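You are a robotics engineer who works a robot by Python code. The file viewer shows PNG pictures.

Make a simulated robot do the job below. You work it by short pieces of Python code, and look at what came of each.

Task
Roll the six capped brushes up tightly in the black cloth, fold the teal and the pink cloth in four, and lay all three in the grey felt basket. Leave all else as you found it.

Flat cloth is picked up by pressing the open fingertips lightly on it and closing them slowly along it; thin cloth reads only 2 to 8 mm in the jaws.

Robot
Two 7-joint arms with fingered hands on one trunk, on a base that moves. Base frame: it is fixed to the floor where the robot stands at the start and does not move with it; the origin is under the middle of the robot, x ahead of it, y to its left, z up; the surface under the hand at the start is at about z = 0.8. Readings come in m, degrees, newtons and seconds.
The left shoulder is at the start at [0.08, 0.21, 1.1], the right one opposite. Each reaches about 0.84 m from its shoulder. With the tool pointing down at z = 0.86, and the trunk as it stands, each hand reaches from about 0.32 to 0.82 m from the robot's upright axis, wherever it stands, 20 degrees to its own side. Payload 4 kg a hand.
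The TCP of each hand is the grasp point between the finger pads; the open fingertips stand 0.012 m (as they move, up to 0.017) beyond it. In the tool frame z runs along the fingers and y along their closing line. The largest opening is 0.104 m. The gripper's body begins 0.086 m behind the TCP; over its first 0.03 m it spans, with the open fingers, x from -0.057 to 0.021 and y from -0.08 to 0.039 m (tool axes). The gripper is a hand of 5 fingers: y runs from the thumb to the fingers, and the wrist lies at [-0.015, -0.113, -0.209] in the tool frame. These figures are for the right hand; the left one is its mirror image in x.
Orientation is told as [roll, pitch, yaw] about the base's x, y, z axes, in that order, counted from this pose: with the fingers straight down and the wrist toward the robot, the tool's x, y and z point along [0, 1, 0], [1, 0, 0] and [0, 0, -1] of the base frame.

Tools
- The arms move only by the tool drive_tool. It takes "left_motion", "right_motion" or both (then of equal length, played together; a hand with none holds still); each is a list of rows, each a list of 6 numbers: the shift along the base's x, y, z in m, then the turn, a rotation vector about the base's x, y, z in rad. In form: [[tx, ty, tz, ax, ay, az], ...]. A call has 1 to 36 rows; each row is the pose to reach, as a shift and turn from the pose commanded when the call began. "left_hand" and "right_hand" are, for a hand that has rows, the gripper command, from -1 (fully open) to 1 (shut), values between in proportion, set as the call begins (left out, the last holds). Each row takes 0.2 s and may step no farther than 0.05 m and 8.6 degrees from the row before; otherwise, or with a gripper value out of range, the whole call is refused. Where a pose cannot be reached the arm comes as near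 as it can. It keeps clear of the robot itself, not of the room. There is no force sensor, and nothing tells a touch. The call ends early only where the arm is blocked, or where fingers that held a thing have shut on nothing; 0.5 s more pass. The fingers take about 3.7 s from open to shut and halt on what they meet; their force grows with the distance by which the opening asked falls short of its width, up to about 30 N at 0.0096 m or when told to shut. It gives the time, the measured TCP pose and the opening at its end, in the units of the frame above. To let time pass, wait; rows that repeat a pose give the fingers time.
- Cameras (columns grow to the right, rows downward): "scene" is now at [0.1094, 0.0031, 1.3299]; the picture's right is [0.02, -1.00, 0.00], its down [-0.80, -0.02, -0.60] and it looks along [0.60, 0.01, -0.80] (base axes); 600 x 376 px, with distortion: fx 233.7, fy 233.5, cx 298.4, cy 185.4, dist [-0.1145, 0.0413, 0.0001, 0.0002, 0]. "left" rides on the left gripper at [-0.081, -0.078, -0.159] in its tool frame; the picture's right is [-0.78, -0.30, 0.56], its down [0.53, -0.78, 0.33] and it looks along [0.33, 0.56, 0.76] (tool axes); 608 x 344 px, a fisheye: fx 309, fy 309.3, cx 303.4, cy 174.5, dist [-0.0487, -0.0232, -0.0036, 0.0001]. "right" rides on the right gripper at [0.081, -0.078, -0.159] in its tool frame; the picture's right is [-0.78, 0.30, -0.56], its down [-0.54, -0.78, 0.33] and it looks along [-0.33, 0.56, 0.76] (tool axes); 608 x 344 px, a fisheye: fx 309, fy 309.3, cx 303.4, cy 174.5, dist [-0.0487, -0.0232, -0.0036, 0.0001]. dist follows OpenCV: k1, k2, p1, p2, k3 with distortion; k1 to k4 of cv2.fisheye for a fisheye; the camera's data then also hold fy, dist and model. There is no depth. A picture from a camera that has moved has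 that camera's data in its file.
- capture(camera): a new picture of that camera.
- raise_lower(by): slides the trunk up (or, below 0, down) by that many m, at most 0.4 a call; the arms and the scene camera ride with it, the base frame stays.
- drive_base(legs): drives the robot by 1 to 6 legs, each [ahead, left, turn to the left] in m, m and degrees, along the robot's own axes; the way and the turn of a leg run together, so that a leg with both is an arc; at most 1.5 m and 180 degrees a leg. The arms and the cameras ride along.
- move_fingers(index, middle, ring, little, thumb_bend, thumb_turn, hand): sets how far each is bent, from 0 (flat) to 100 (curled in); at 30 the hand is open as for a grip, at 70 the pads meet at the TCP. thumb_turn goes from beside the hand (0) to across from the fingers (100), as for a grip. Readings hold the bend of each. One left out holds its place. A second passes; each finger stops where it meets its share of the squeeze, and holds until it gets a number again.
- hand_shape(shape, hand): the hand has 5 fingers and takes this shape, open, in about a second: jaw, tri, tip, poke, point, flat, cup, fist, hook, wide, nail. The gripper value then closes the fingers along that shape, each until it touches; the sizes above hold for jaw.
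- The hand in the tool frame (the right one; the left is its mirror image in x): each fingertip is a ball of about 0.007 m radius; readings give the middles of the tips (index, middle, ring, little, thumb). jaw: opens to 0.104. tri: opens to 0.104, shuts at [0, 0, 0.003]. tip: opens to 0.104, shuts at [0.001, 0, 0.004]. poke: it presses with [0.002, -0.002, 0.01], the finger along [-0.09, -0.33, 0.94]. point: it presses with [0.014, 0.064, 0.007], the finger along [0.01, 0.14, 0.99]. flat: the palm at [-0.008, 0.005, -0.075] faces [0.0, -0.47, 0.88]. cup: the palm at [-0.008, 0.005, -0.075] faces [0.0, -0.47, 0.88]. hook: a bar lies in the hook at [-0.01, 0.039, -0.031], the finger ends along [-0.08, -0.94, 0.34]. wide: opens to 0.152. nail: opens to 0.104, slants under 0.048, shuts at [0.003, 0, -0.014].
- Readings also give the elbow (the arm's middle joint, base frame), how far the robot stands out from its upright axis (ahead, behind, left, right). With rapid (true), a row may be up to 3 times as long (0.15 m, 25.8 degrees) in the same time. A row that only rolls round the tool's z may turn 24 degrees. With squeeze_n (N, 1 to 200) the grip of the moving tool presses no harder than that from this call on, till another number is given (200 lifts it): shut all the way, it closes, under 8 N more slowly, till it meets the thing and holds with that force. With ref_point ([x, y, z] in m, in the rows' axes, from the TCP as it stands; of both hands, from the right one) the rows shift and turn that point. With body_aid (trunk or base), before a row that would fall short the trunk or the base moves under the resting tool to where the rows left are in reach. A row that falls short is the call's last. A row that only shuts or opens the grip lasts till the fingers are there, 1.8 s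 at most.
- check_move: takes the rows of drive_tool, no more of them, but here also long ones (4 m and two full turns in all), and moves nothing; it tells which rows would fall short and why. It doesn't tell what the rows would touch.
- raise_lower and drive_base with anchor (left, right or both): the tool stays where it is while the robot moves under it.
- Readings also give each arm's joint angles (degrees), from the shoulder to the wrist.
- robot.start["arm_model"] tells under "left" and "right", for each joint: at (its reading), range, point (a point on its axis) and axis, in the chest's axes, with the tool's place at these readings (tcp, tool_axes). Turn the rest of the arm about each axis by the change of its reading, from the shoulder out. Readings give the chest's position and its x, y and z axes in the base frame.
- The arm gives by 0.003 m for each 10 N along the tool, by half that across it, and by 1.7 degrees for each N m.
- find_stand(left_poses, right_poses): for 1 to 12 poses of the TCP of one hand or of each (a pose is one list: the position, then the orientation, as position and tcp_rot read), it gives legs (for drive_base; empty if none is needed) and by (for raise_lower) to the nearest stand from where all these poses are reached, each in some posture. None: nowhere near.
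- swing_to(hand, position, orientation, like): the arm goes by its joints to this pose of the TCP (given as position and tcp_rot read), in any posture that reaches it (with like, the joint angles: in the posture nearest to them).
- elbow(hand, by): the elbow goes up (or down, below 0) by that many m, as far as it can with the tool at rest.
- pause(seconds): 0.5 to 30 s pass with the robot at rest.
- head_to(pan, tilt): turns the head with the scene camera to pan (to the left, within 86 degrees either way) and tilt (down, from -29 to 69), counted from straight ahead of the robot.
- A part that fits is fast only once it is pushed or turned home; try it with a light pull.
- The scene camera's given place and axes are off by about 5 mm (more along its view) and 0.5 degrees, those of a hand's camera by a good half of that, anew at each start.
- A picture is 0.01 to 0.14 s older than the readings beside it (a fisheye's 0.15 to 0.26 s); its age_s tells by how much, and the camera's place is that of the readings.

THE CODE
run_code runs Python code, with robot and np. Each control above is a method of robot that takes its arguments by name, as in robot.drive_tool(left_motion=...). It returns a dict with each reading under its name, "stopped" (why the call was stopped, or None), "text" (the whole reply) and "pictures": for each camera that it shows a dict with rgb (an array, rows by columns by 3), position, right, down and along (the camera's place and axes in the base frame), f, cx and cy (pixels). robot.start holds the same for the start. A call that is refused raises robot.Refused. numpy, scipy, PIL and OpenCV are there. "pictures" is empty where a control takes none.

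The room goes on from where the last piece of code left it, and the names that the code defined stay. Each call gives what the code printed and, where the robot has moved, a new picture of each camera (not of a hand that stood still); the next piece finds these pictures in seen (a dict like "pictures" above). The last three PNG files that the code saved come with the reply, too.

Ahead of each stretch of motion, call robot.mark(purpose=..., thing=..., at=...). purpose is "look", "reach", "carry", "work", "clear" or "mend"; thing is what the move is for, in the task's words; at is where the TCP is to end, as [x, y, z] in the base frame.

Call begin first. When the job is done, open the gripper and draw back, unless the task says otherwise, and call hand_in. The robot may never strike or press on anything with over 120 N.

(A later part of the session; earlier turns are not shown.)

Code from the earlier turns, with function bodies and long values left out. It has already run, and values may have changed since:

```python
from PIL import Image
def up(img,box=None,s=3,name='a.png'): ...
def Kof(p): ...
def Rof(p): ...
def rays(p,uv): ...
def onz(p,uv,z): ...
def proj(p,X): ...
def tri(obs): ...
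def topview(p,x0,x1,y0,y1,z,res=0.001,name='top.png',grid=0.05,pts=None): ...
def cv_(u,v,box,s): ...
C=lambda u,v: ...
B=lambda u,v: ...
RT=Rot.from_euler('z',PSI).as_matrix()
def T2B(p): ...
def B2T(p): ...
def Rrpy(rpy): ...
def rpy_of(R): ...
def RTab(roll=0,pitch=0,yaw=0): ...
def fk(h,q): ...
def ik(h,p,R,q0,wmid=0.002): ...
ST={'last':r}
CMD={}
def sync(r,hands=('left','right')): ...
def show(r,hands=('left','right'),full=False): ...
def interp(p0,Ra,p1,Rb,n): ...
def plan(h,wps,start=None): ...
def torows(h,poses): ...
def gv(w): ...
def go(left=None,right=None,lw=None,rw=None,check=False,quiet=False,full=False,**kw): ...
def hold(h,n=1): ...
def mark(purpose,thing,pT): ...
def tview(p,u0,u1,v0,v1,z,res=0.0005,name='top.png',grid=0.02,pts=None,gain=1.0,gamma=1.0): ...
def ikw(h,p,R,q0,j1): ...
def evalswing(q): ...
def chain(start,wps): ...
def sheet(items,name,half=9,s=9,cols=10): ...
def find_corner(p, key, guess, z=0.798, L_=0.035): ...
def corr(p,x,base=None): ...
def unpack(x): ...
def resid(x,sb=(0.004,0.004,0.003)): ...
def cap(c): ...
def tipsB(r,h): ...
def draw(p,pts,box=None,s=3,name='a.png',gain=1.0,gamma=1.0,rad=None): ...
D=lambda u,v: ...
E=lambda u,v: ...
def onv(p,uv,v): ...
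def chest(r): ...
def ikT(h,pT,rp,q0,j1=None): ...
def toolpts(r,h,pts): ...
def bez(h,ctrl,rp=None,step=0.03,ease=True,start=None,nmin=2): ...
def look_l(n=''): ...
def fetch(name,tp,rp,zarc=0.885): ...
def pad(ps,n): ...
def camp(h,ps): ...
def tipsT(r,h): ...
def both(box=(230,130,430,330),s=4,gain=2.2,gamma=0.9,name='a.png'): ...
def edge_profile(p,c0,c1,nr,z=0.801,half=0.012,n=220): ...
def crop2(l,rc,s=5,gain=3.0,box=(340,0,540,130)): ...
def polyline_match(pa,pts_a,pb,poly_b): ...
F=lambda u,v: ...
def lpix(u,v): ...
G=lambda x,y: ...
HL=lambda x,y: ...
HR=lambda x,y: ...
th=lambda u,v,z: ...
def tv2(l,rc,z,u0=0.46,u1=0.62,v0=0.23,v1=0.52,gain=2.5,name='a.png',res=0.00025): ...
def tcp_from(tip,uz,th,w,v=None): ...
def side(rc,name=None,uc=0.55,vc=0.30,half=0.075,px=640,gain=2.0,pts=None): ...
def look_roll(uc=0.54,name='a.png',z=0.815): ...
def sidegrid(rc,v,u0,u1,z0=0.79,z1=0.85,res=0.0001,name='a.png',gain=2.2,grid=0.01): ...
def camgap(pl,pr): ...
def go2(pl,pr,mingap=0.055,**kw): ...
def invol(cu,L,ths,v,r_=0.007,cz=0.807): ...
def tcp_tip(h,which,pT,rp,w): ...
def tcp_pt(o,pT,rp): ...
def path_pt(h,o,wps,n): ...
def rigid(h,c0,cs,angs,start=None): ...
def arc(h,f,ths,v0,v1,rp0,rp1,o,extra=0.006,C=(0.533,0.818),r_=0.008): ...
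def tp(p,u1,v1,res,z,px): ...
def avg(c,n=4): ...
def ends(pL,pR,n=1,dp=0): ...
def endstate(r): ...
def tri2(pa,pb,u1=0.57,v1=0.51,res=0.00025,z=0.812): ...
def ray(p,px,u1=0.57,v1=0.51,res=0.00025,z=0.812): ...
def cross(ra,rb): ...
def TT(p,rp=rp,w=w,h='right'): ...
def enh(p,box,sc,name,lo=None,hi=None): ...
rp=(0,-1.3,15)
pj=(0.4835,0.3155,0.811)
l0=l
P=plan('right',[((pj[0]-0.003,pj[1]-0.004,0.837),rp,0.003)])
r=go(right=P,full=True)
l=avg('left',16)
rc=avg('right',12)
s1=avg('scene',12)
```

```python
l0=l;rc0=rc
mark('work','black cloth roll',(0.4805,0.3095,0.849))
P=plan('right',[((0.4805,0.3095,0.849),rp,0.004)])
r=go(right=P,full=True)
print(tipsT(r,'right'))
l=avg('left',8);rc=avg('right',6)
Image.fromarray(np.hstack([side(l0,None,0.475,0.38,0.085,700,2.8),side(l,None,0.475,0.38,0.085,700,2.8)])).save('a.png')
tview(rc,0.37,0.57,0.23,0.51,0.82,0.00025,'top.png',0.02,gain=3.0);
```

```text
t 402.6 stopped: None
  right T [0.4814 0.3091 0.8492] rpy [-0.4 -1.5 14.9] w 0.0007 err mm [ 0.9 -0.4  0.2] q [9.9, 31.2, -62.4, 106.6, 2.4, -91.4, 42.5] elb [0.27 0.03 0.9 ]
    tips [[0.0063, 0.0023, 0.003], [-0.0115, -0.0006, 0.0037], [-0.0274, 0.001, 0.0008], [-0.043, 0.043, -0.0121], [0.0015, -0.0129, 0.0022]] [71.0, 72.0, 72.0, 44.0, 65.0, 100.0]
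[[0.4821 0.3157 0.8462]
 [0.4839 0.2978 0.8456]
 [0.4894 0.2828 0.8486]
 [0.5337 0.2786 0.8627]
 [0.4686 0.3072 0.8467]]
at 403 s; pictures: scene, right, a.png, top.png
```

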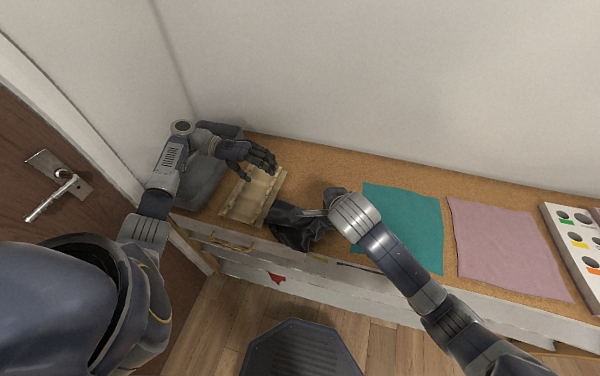

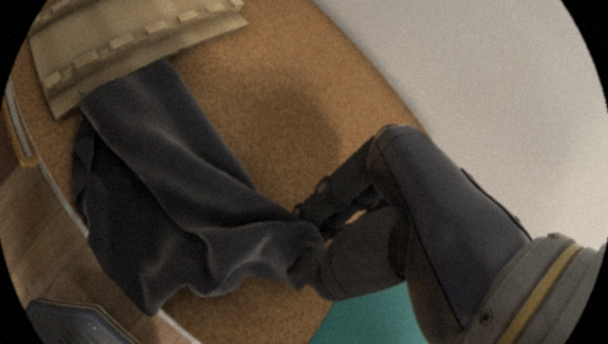

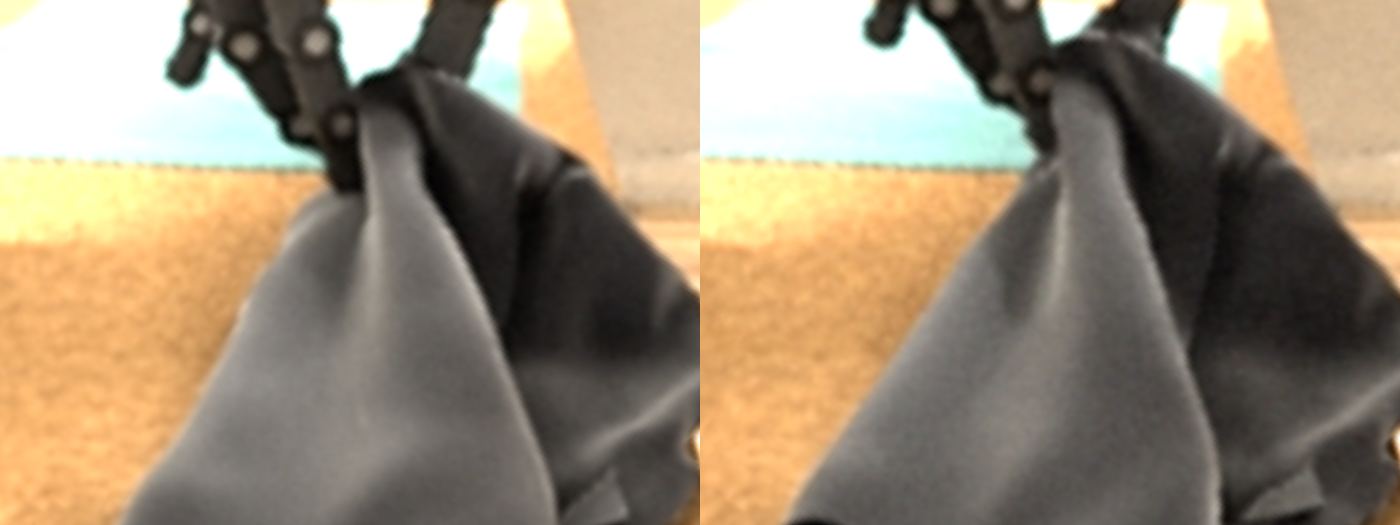

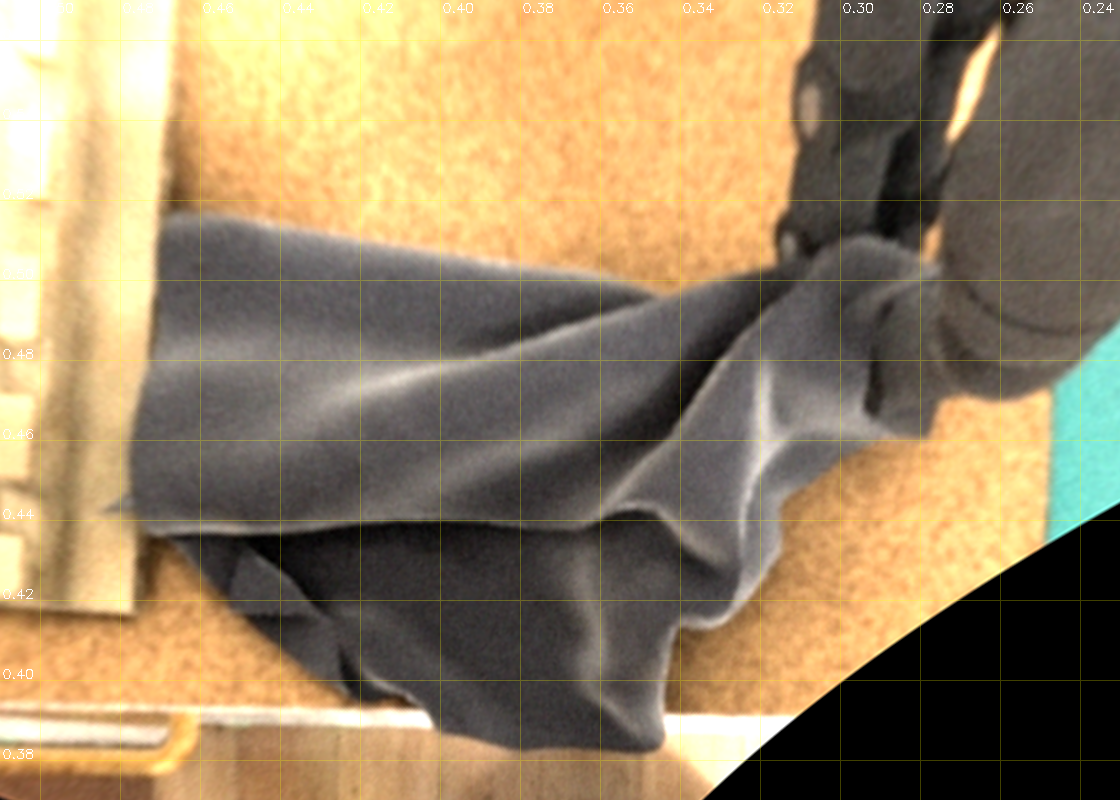

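```python
l0=l;rc0=rc
rpR=(8,20,12)
o_r=(0.0,-0.005,0.003)   # pinch point in the right tool frame
pin=np.array(tipsT(ST['last'],'right'))[[0,1,4]].mean(0);print(pin)
tgt=tcp_pt(o_r,(0.478,0.303,0.864),rpR)
mark('work','black cloth roll',tgt)
P=bez('right',[tgt],rpR,step=0.004,nmin=6)
go(right=P,check=True)
r=go(right=P,squeeze_n=20,rw=0,full=True)
print(tipsT(r,'right'))
l=avg('left',8);rc=avg('right',6)
Image.fromarray(np.hstack([side(l0,None,0.475,0.40,0.095,700,2.8),side(l,None,0.475,0.40,0.095,700,2.8)])).save('a.png')
tview(rc,0.37,0.57,0.23,0.51,0.82,0.00025,'top.png',0.02,gain=3.0)
side(l,'b.png',0.475,0.47,0.05,1000,8);
```

```text
[0.4782 0.3069 0.8461]
6 rows every row is in reach
right fingertips at the last pose, as now bent (base frame): [[0.518, 0.247, 0.862], [0.516, 0.23, 0.86], [0.519, 0.213, 0.861], [0.564, 0.2, 0.857], [0.505, 0.241, 0.868]]
t 404.3 stopped: None
  right T [0.4847 0.3029 0.8653] rpy [ 7.4 19.8 11.8] w 0.0 err mm [ 1.  -0.9  0.2] q [4.0, 42.8, -47.3, 94.0, 27.8, -103.6, 43.8] elb [0.32 0.04 0.93]
    tips [[0.0081, 0.0022, 0.0042], [-0.0104, -0.0008, 0.0041], [-0.0284, -0.0003, -0.0004], [-0.0429, 0.0403, -0.0119], [0.002, -0.0109, 0.0016]] [70.0, 72.0, 72.0, 45.0, 66.0, 100.0]
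[[0.4839 0.3115 0.8616]
 [0.4841 0.2928 0.8605]
 [0.4891 0.275  0.8623]
 [0.5329 0.268  0.8576]
 [0.4737 0.3029 0.8677]]
at 405 s; pictures: scene, right, a.png, top.png, b.png
```

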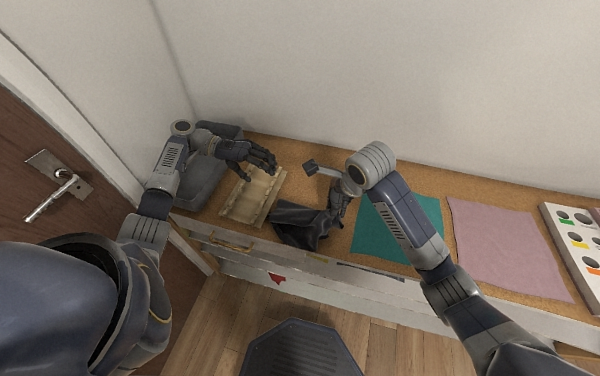

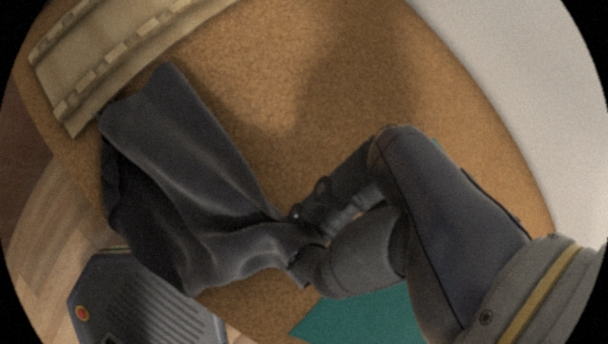

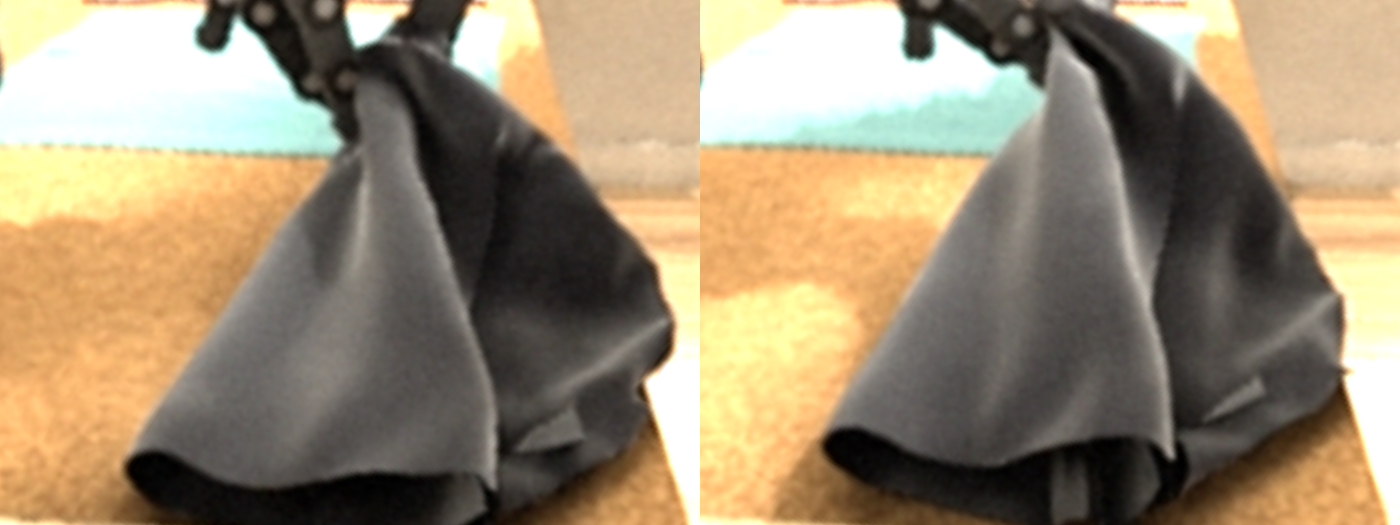

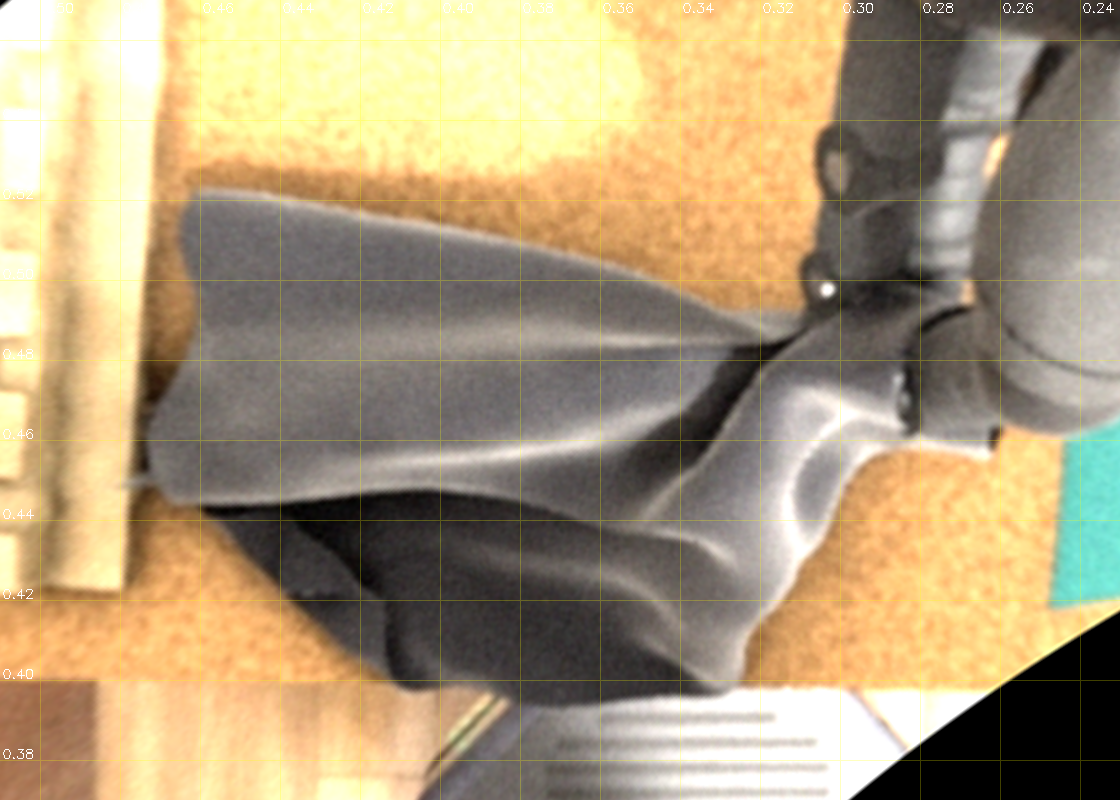

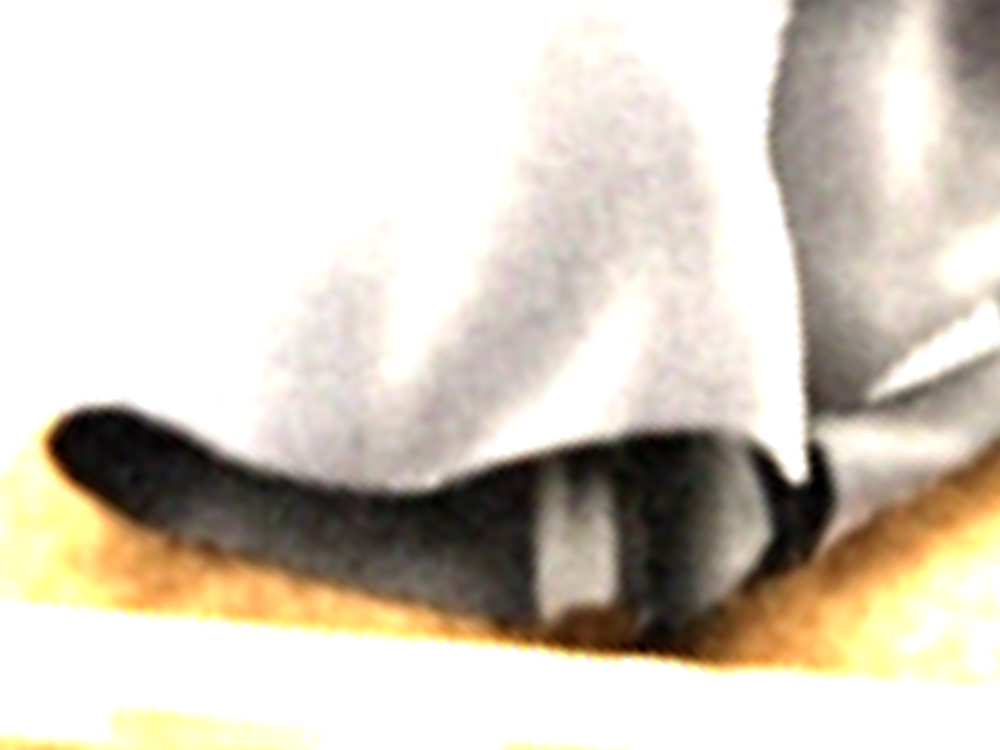

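```python
l=avg('left',6);rc=avg('right',4)
side(l,'b.png',0.475,0.47,0.05,1000,6)
tview(rc,0.37,0.57,0.23,0.51,0.81,0.00025,'top.png',0.02,gain=3.0);print(B2T(rc['position']))
```

```text
[0.4554 0.361  1.0461]
at 405 s; pictures: b.png, top.png
```

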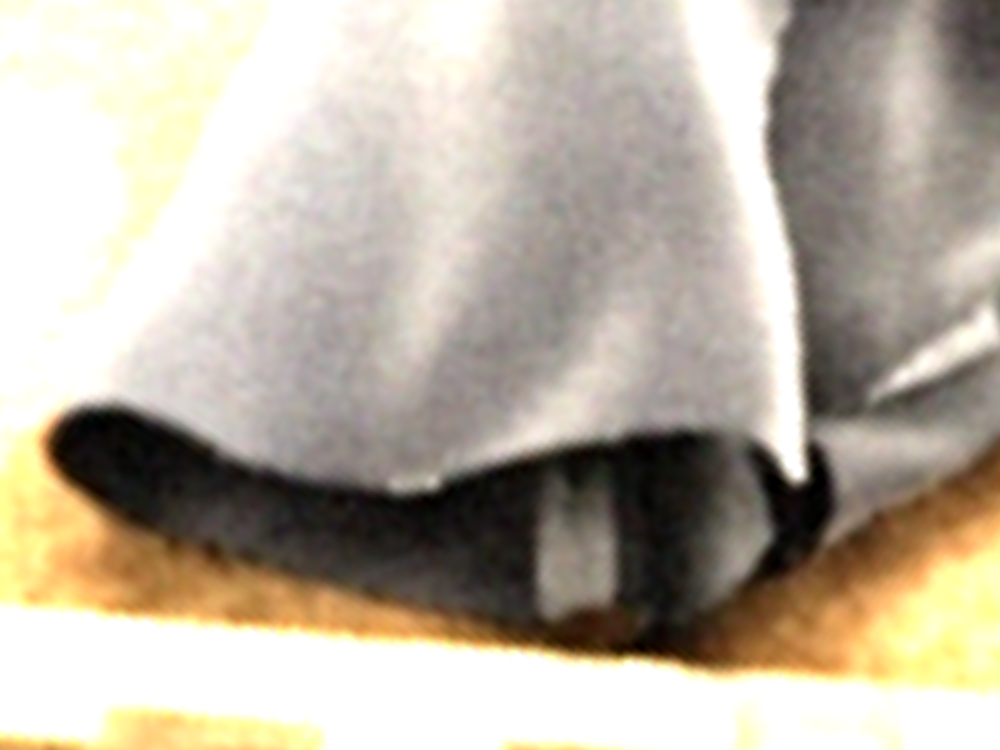

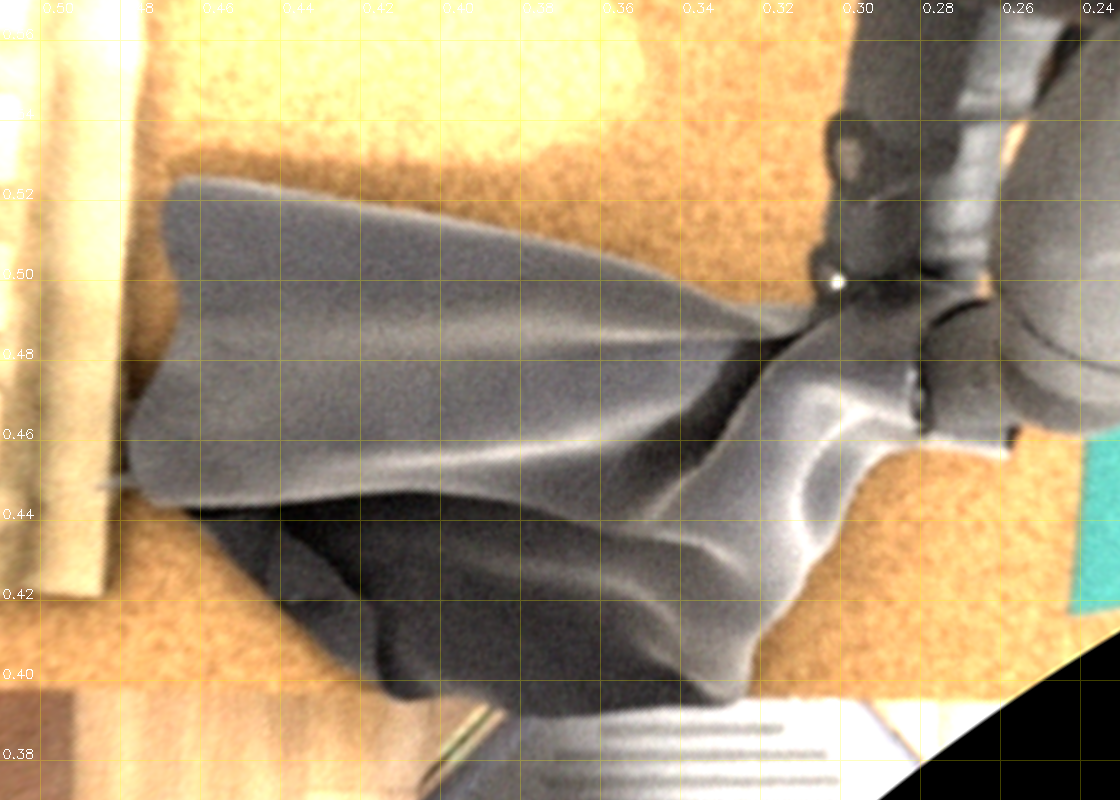

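```python
from scipy.spatial import cKDTree
def handcloud(h):
    rng=np.random.default_rng(0);pts=[]
    for s in np.linspace(0,1,14):   # palm tapering to the wrist
        c0=np.array([[x,y,-0.10] for x in np.linspace(-0.057,0.021,7) for y in np.linspace(-0.08,0.039,9)])
        c1=np.array([[-0.015+x,-0.113+y*0.88,-0.209-y*0.47] for x in np.linspace(-0.035,0.035,7) for y in np.linspace(-0.035,0.035,9)])
        pts.append((1-s)*c0+s*c1)
    d=rng.normal(size=(250,3));d/=np.linalg.norm(d,axis=1)[:,None]
    pts.append(np.array([-0.015,-0.113,-0.209])+0.047*d)
    pts.append(np.array([0.083,-0.082,-0.166])+0.024*d)
    for s in np.linspace(0,1,6): pts.append(np.array([0.081,-0.082,-0.166])*(1-s)+s*np.array([0.015,-0.095,-0.18])+0.011*d[:30])
    for a,b in[((0.039,-0.1),(0.07,-0.055)),((0.07,-0.055),(0.03,0.0))]:
        for s in np.linspace(0,1,5):
            for x in np.linspace(-0.055,0.02,6): pts.append([[x,a[0]*(1-s)+b[0]*s,a[1]*(1-s)+b[1]*s]])
    for s in np.linspace(0,1,6): pts.append(np.array([0,-0.06,-0.09])*(1-s)+s*np.array([0,-0.035,0])+(0.018-0.01*s)*d[:30])
    P_=np.vstack(pts)
    if h=='left':P_[:,0]*=-1
    return P_
HC={h:handcloud(h) for h in('left','right')}
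def handgap(pl,pr):
    n=max(len(pl),len(pr));out=[]
    for (p1,R1),(p2,R2) in zip(pad(pl,n),pad(pr,n)):
        out.append(cKDTree(p1+HC['left']@R1.T).query(p2+HC['right']@R2.T)[0].min())
    return np.array(out)
for rpL in[(-8,-1.5,-15),(-12,-2.5,-15),(-12,-2.5,-8),(-14,-3,-15),(-10,-2,-5)]:
  for v in(0.39,0.40):
    pl=[(T2B((0.48,v,0.812)),RTab(*rpL)),(T2B((0.48,v,0.83)),RTab(*rpL))]
    print(rpL,v,handgap(pl,[CMD['right']]).round(3))
tips_open=np.array([[-0.0064,0.047,0.0037],[0.0109,0.047,0.0045],[0.0274,0.047,0.0001],[0.0427,0.047,-0.0141],[0,-0.048,0.0026]])
tips_shut=np.array([[-0.006,0.007,0.004],[0.011,0.007,0.004],[0.027,0.008,0],[0.042,0.01,-0.012],[0,-0.008,0.003]])
for rpL in[(-10,-2,-10),(-8,-1.5,-10)]:
    for tt in(tips_open,tips_shut): print((np.array((0.48,0.395,0.812))+tt@(RT.T@RTab(*rpL)).T).round(4))
```

```text
(-8, -1.5, -15) 0.39 [0.03  0.029]
(-8, -1.5, -15) 0.4 [0.04  0.039]
(-12, -2.5, -15) 0.39 [0.034 0.033]
(-12, -2.5, -15) 0.4 [0.044 0.043]
(-12, -2.5, -8) 0.39 [0.042 0.04 ]
(-12, -2.5, -8) 0.4 [0.052 0.04 ]
(-14, -3, -15) 0.39 [0.036 0.035]
(-14, -3, -15) 0.4 [0.046 0.045]
(-10, -2, -5) 0.39 [0.044 0.039]
(-10, -2, -5) 0.4 [0.051 0.038]
[[0.5251 0.38   0.8111]
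 [0.5282 0.3966 0.8073]
 [0.5311 0.4134 0.8088]
 [0.5338 0.4307 0.8201]
 [0.4328 0.4029 0.8078]]
[[0.4858 0.3873 0.8093]
 [0.4889 0.4037 0.8064]
 [0.4927 0.4198 0.8076]
 [0.4972 0.4361 0.8169]
 [0.4721 0.3959 0.8088]]
[[0.5252 0.3801 0.8105]
 [0.5282 0.3968 0.8073]
 [0.5311 0.4135 0.8093]
 [0.5337 0.4305 0.8212]
 [0.4327 0.403  0.8082]]
[[0.4858 0.3874 0.8091]
 [0.4888 0.4039 0.8067]
 [0.4926 0.4199 0.8085]
 [0.4972 0.4359 0.8183]
 [0.4721 0.396  0.8088]]
at 405 s; pictures: none, as the robot has not moved
```

```python
rpL=(-9,-1.5,-10)
mark('reach','black cloth roll',(0.48,0.392,0.8125))
P=bez('left',[(0.51,0.51,0.885),(0.482,0.47,0.872)],(-9,-5,-22),step=0.02,ease=False)
P+=bez('left',[(0.48,0.42,0.858),(0.48,0.394,0.838)],rpL,step=0.018,start=P[-1])
print(handgap(P,[CMD['right']]).round(3))
print(np.array([B2T(p+R@tips_open[4]) for p,R in P]).round(3))
go(left=P,check=True)
```

```text
[0.152 0.145 0.14  0.137 0.134 0.127 0.12  0.106 0.081 0.074 0.063 0.051 0.042 0.037 0.035 0.036]
[[0.529 0.559 0.854]
 [0.515 0.554 0.856]
 [0.502 0.548 0.858]
 [0.489 0.54  0.86 ]
 [0.477 0.532 0.861]
 [0.465 0.522 0.863]
 [0.455 0.511 0.864]
 [0.446 0.5   0.865]
 [0.438 0.487 0.865]
 [0.437 0.479 0.863]
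 [0.436 0.467 0.86 ]
 [0.435 0.451 0.856]
 [0.434 0.435 0.85 ]
 [0.433 0.421 0.844]
 [0.433 0.409 0.838]
 [0.433 0.402 0.834]]
16 rows every row is in reach
left fingertips at the last pose, as now bent (base frame): [[0.571, 0.311, 0.836], [0.576, 0.327, 0.833], [0.581, 0.343, 0.835], [0.585, 0.361, 0.847], [0.478, 0.346, 0.833]]
at 405 s; pictures: scene
```

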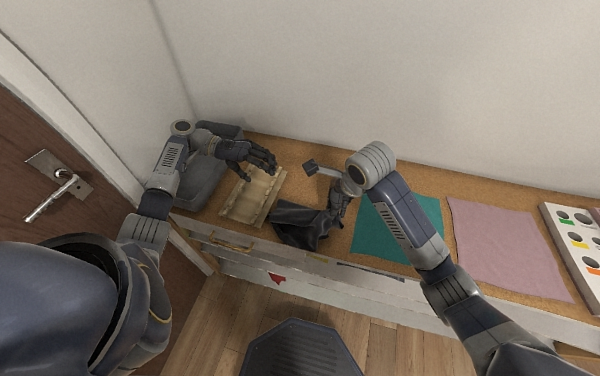

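```python
r=go(left=P,lw=0.082,full=True)
print(tipsT(r,'left'))
l=avg('left',8);rc=avg('right',6);print(B2T(l['position']))
draw(l,None,(150,60,560,344),3,'a.png',3.0,0.9)
draw(rc,None,(40,20,400,344),3,'b.png',3.0,0.9);
```

```text
t 408.3 stopped: None
  left T [0.4808 0.3941 0.8379] rpy [-9.2 -1.4 -9.9] w 0.0828 err mm [ 0.8  0.1 -0.1] q [58.2, 13.7, -72.0, 117.9, 15.6, -81.8, 14.1] elb [0.14 0.55 0.87]
    tips [[-0.0062, 0.0478, 0.0034], [0.0108, 0.0479, 0.0037], [0.0268, 0.0483, -0.0004], [0.0426, 0.0507, -0.0157], [0.0001, -0.0482, 0.0026]] [38.0, 39.0, 39.0, 38.0, 38.0, 99.0]
[[0.5268 0.3794 0.8367]
 [0.5298 0.3958 0.8337]
 [0.533  0.412  0.8352]
 [0.5382 0.4294 0.8478]
 [0.4333 0.4021 0.8341]]
[0.3921 0.3548 1.003 ]
at 408 s; pictures: scene, left, a.png, b.png
```

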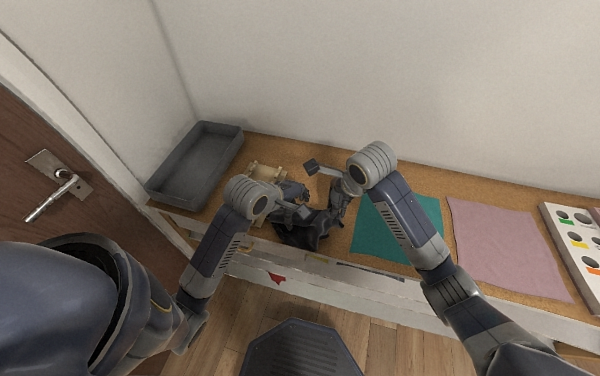

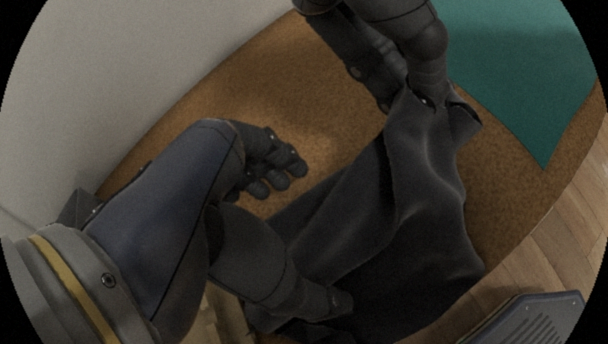

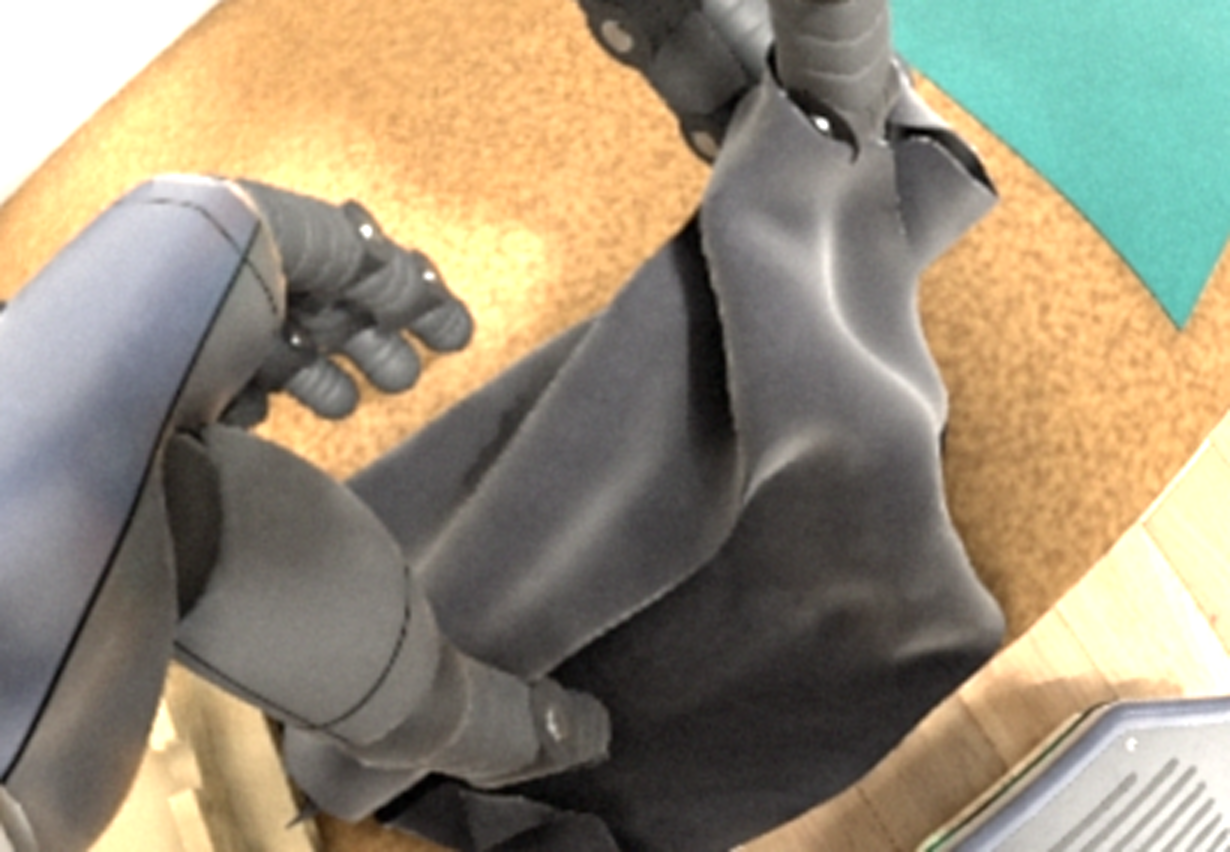

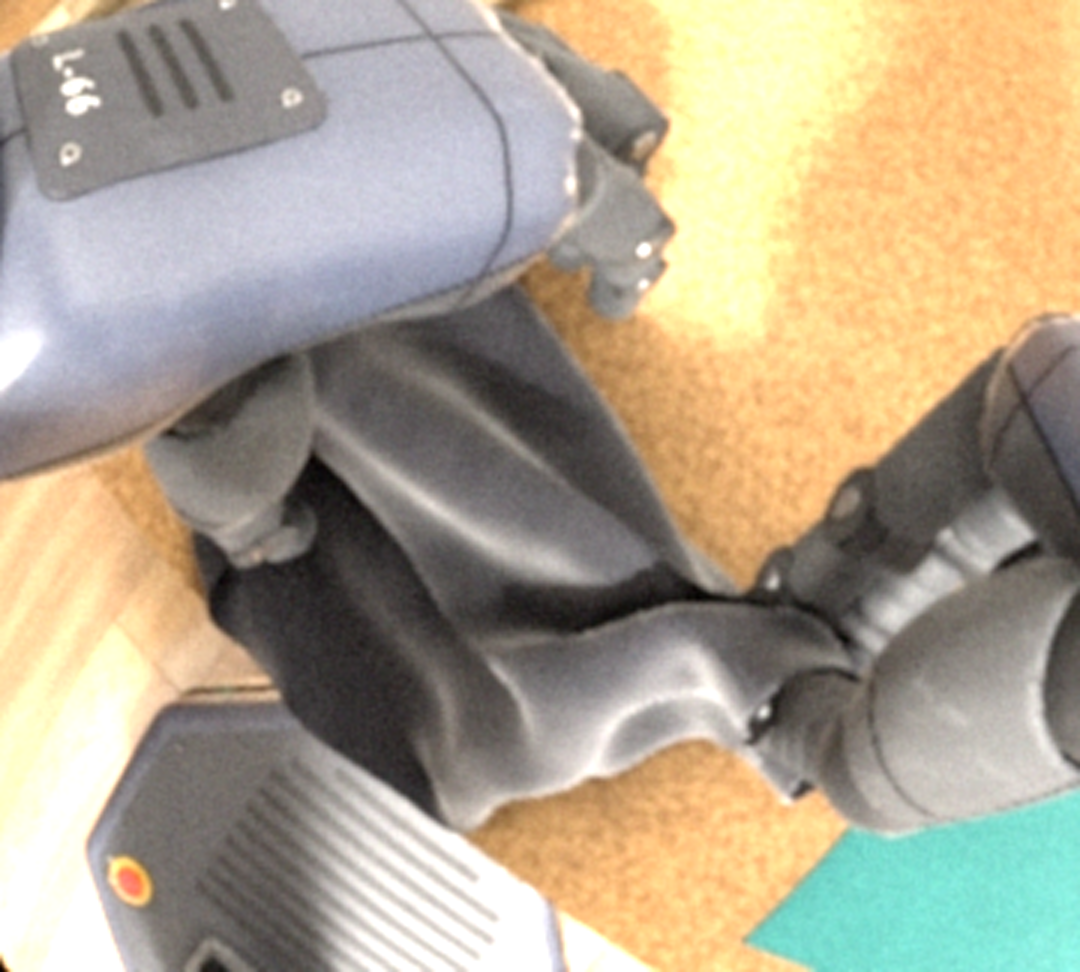

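```python
X,e=tri([(l,(482.0,124.7)),(rc,(303.2,285.7))]);print(B2T(X),e)
l=avg('left',12);rc=avg('right',12);s1=avg('scene',8)
draw(l,None,(400,50,510,170),8,'a.png',3.2,0.9)
draw(rc,None,(240,190,350,310),8,'b.png',3.2,0.9)
draw(s1,None,(255,175,365,260),10,'top.png',2.6,1.0);
```

```text
[0.4577 0.2737 0.8495] [0.001698692259005062, 0.0016986922590050903]
at 408 s; pictures: a.png, b.png, top.png
```

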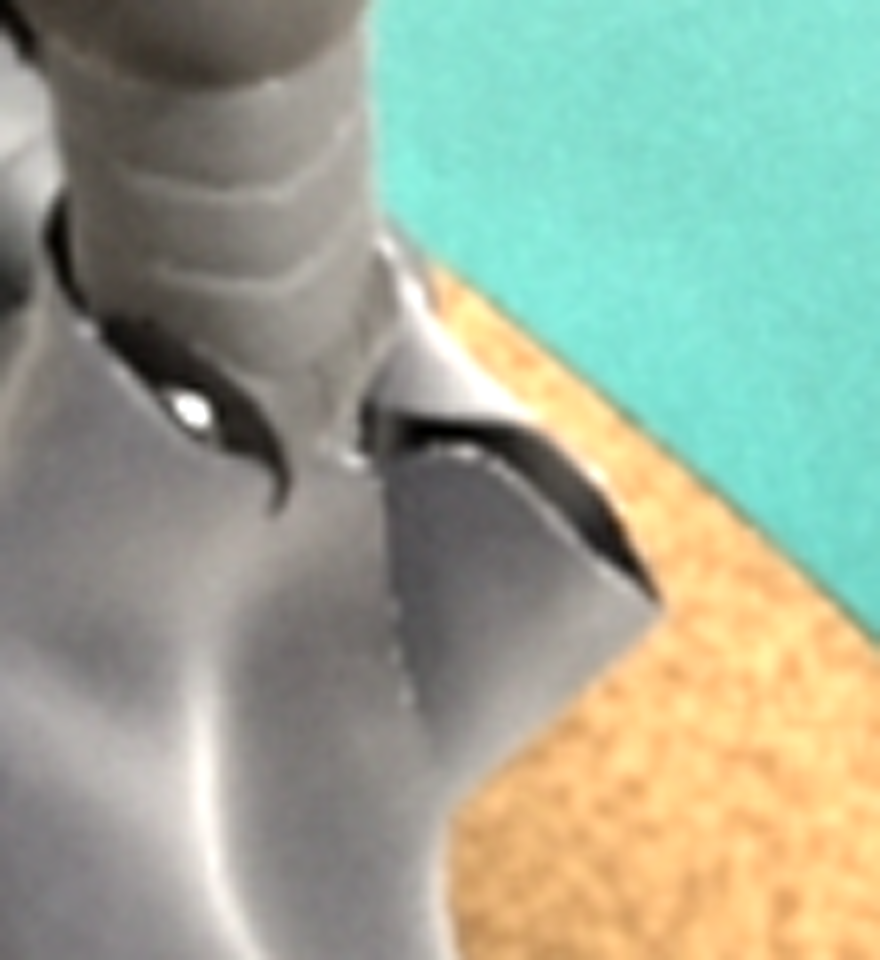

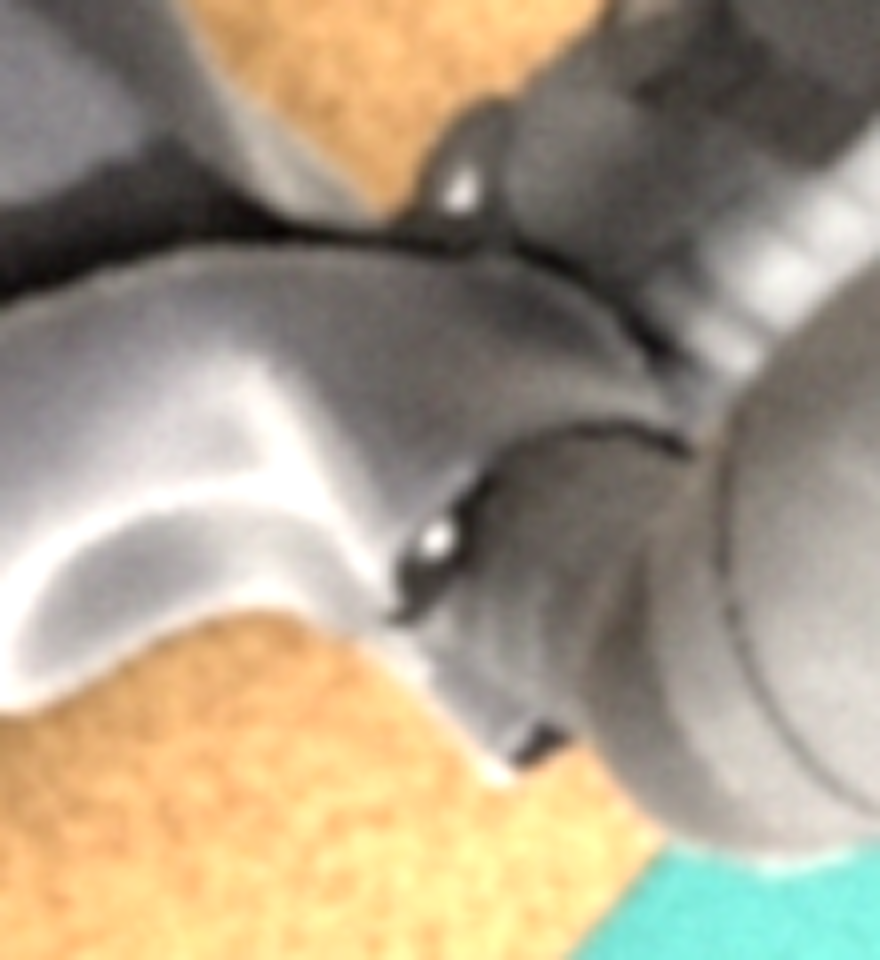

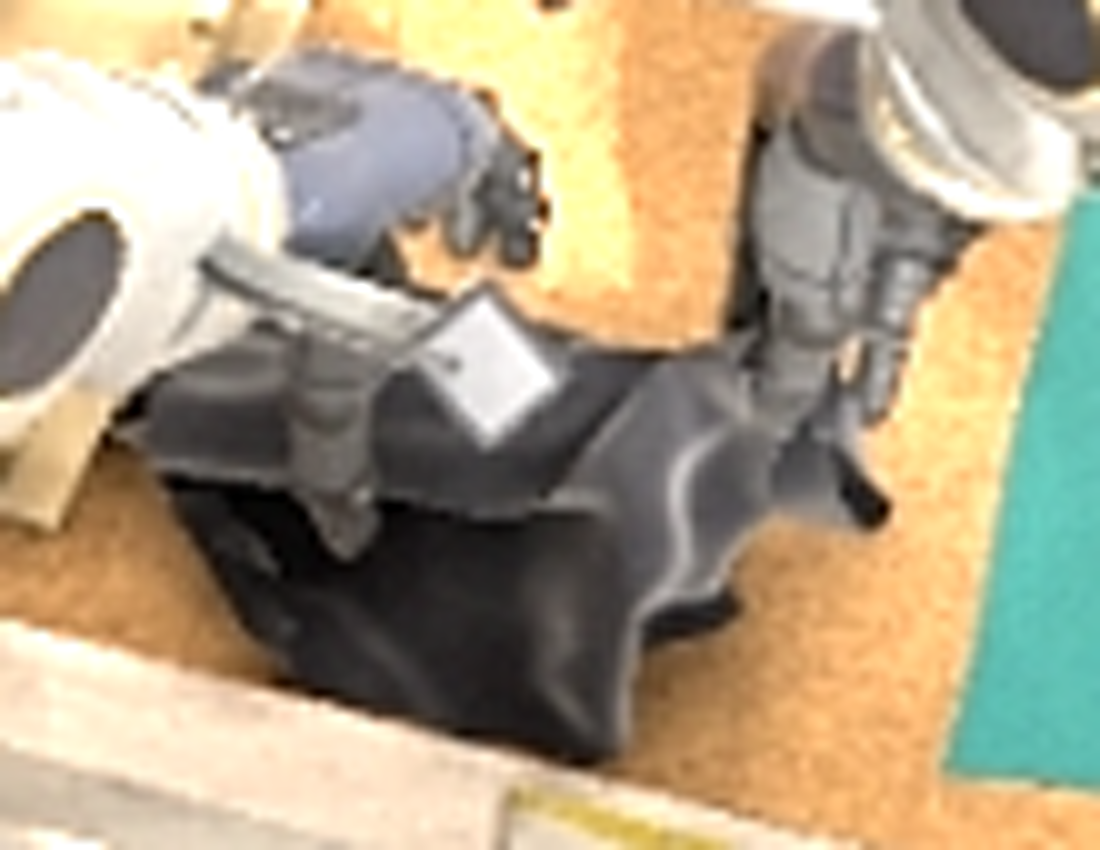

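```python
P=plan('left',[((0.4795,0.392,0.818),rpL,0.01),((0.4795,0.392,0.8122),rpL,0.004)])
r=go(left=P,full=True);print(tipsT(r,'left'))
r=go(left=hold('left',9),lw=0.02,squeeze_n=12,full=True);print(tipsT(r,'left'))
l=avg('left',6);rc=avg('right',4)
draw(l,None,(150,60,560,344),3,'a.png',3.0,0.9)
draw(rc,None,(40,20,400,344),3,'b.png',3.0,0.9);
```

```text
t 409.7 stopped: None
  left T [0.4807 0.3919 0.8122] rpy [-9.2 -1.4 -9.9] w 0.0828 err mm [ 1.2 -0.1  0. ] q [63.4, 6.0, -74.2, 115.2, 11.8, -77.6, 6.8] elb [0.12 0.52 0.86]
    tips [[-0.0062, 0.0478, 0.0034], [0.0108, 0.0479, 0.0037], [0.0268, 0.0483, -0.0004], [0.0426, 0.0507, -0.0157], [0.0001, -0.0482, 0.0026]] [38.0, 39.0, 39.0, 38.0, 38.0, 99.0]
[[0.5267 0.3771 0.811 ]
 [0.5298 0.3936 0.808 ]
 [0.533  0.4097 0.8095]
 [0.5381 0.4271 0.8221]
 [0.4333 0.3999 0.8084]]
t 413.0 stopped: None
  left T [0.481  0.392  0.8128] rpy [-9.1 -1.5 -9.9] w 0.0072 err mm [ 1.5 -0.   0.6] q [63.4, 6.0, -74.1, 115.3, 11.8, -77.5, 6.9] elb [0.12 0.52 0.86]
    tips [[-0.0056, 0.008, 0.0045], [0.0103, 0.0084, 0.0039], [0.0281, 0.0032, 0.0014], [0.0424, 0.0052, -0.0121], [-0.0003, -0.0171, 0.0038]] [69.0, 69.0, 71.0, 71.0, 64.0, 100.0]
[[0.4879 0.3844 0.8095]
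 [0.4911 0.3999 0.8075]
 [0.4891 0.4185 0.8071]
 [0.4936 0.4342 0.8182]
 [0.4641 0.394  0.8086]]
at 414 s; pictures: scene, left, a.png, b.png
```

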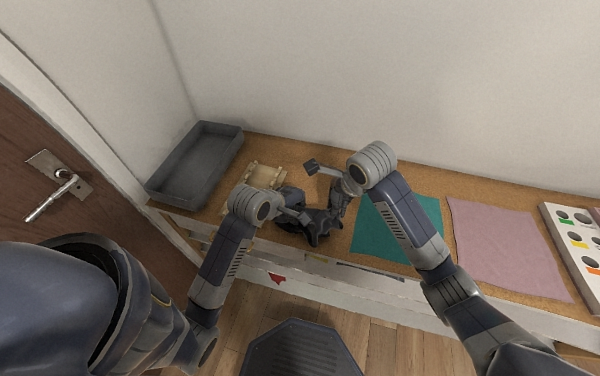

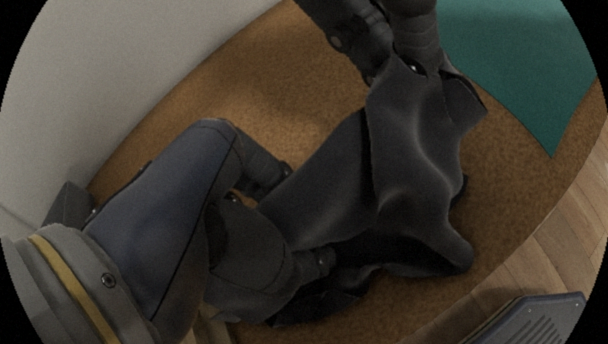

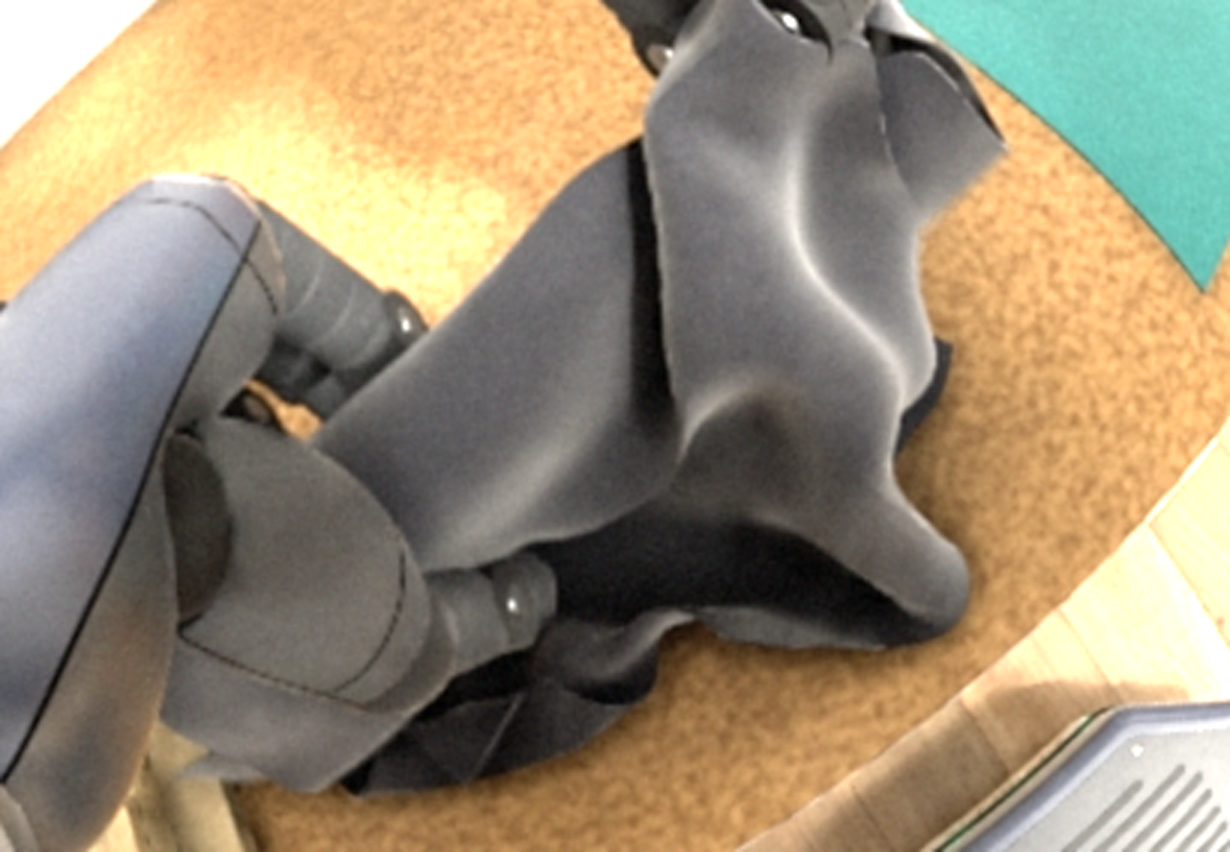

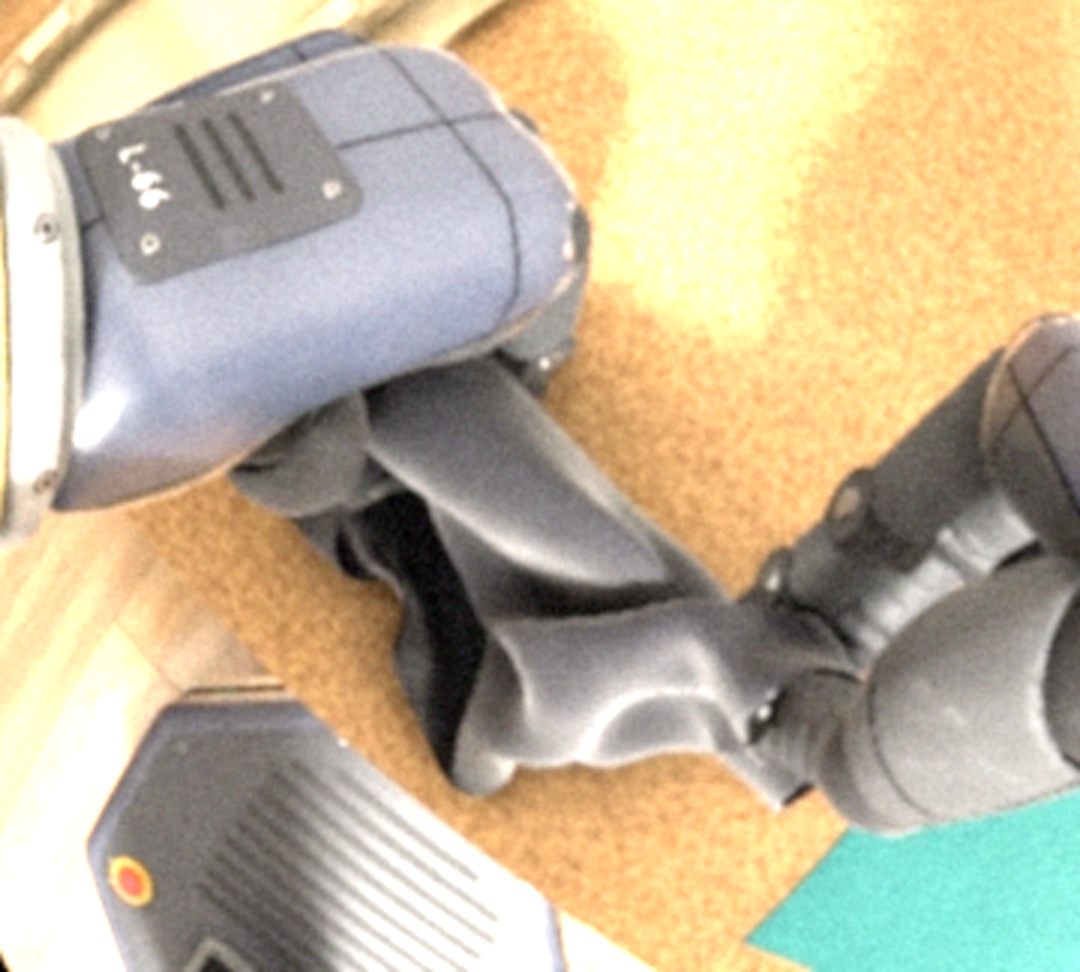

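```python
r=go(left=hold('left',5),lw=0.0,squeeze_n=14,full=True);print(tipsT(r,'left'))
l=avg('left',6);rc=avg('right',4);s1=avg('scene',6)
draw(l,None,(150,60,560,344),3,'a.png',3.0,0.9)
draw(s1,None,(255,175,365,260),10,'top.png',2.6,1.0);
```

```text
t 415.7 stopped: None
  left T [0.4807 0.3918 0.8122] rpy [-9.1 -1.4 -9.9] w 0.0 err mm [ 1.2 -0.2  0. ] q [63.3, 6.0, -74.2, 115.2, 11.8, -77.6, 7.0] elb [0.12 0.52 0.86]
    tips [[-0.0065, 0.0048, 0.005], [0.011, 0.002, 0.0033], [0.028, 0.0007, 0.0001], [0.0414, 0.0021, -0.012], [-0.0016, -0.0114, 0.0039]] [69.0, 71.0, 72.0, 72.0, 67.0, 100.0]
[[0.4842 0.3839 0.8084]
 [0.4845 0.4016 0.8073]
 [0.4862 0.4189 0.8077]
 [0.49   0.4336 0.8176]
 [0.4691 0.3916 0.8083]]
at 416 s; pictures: scene, left, a.png, top.png
```

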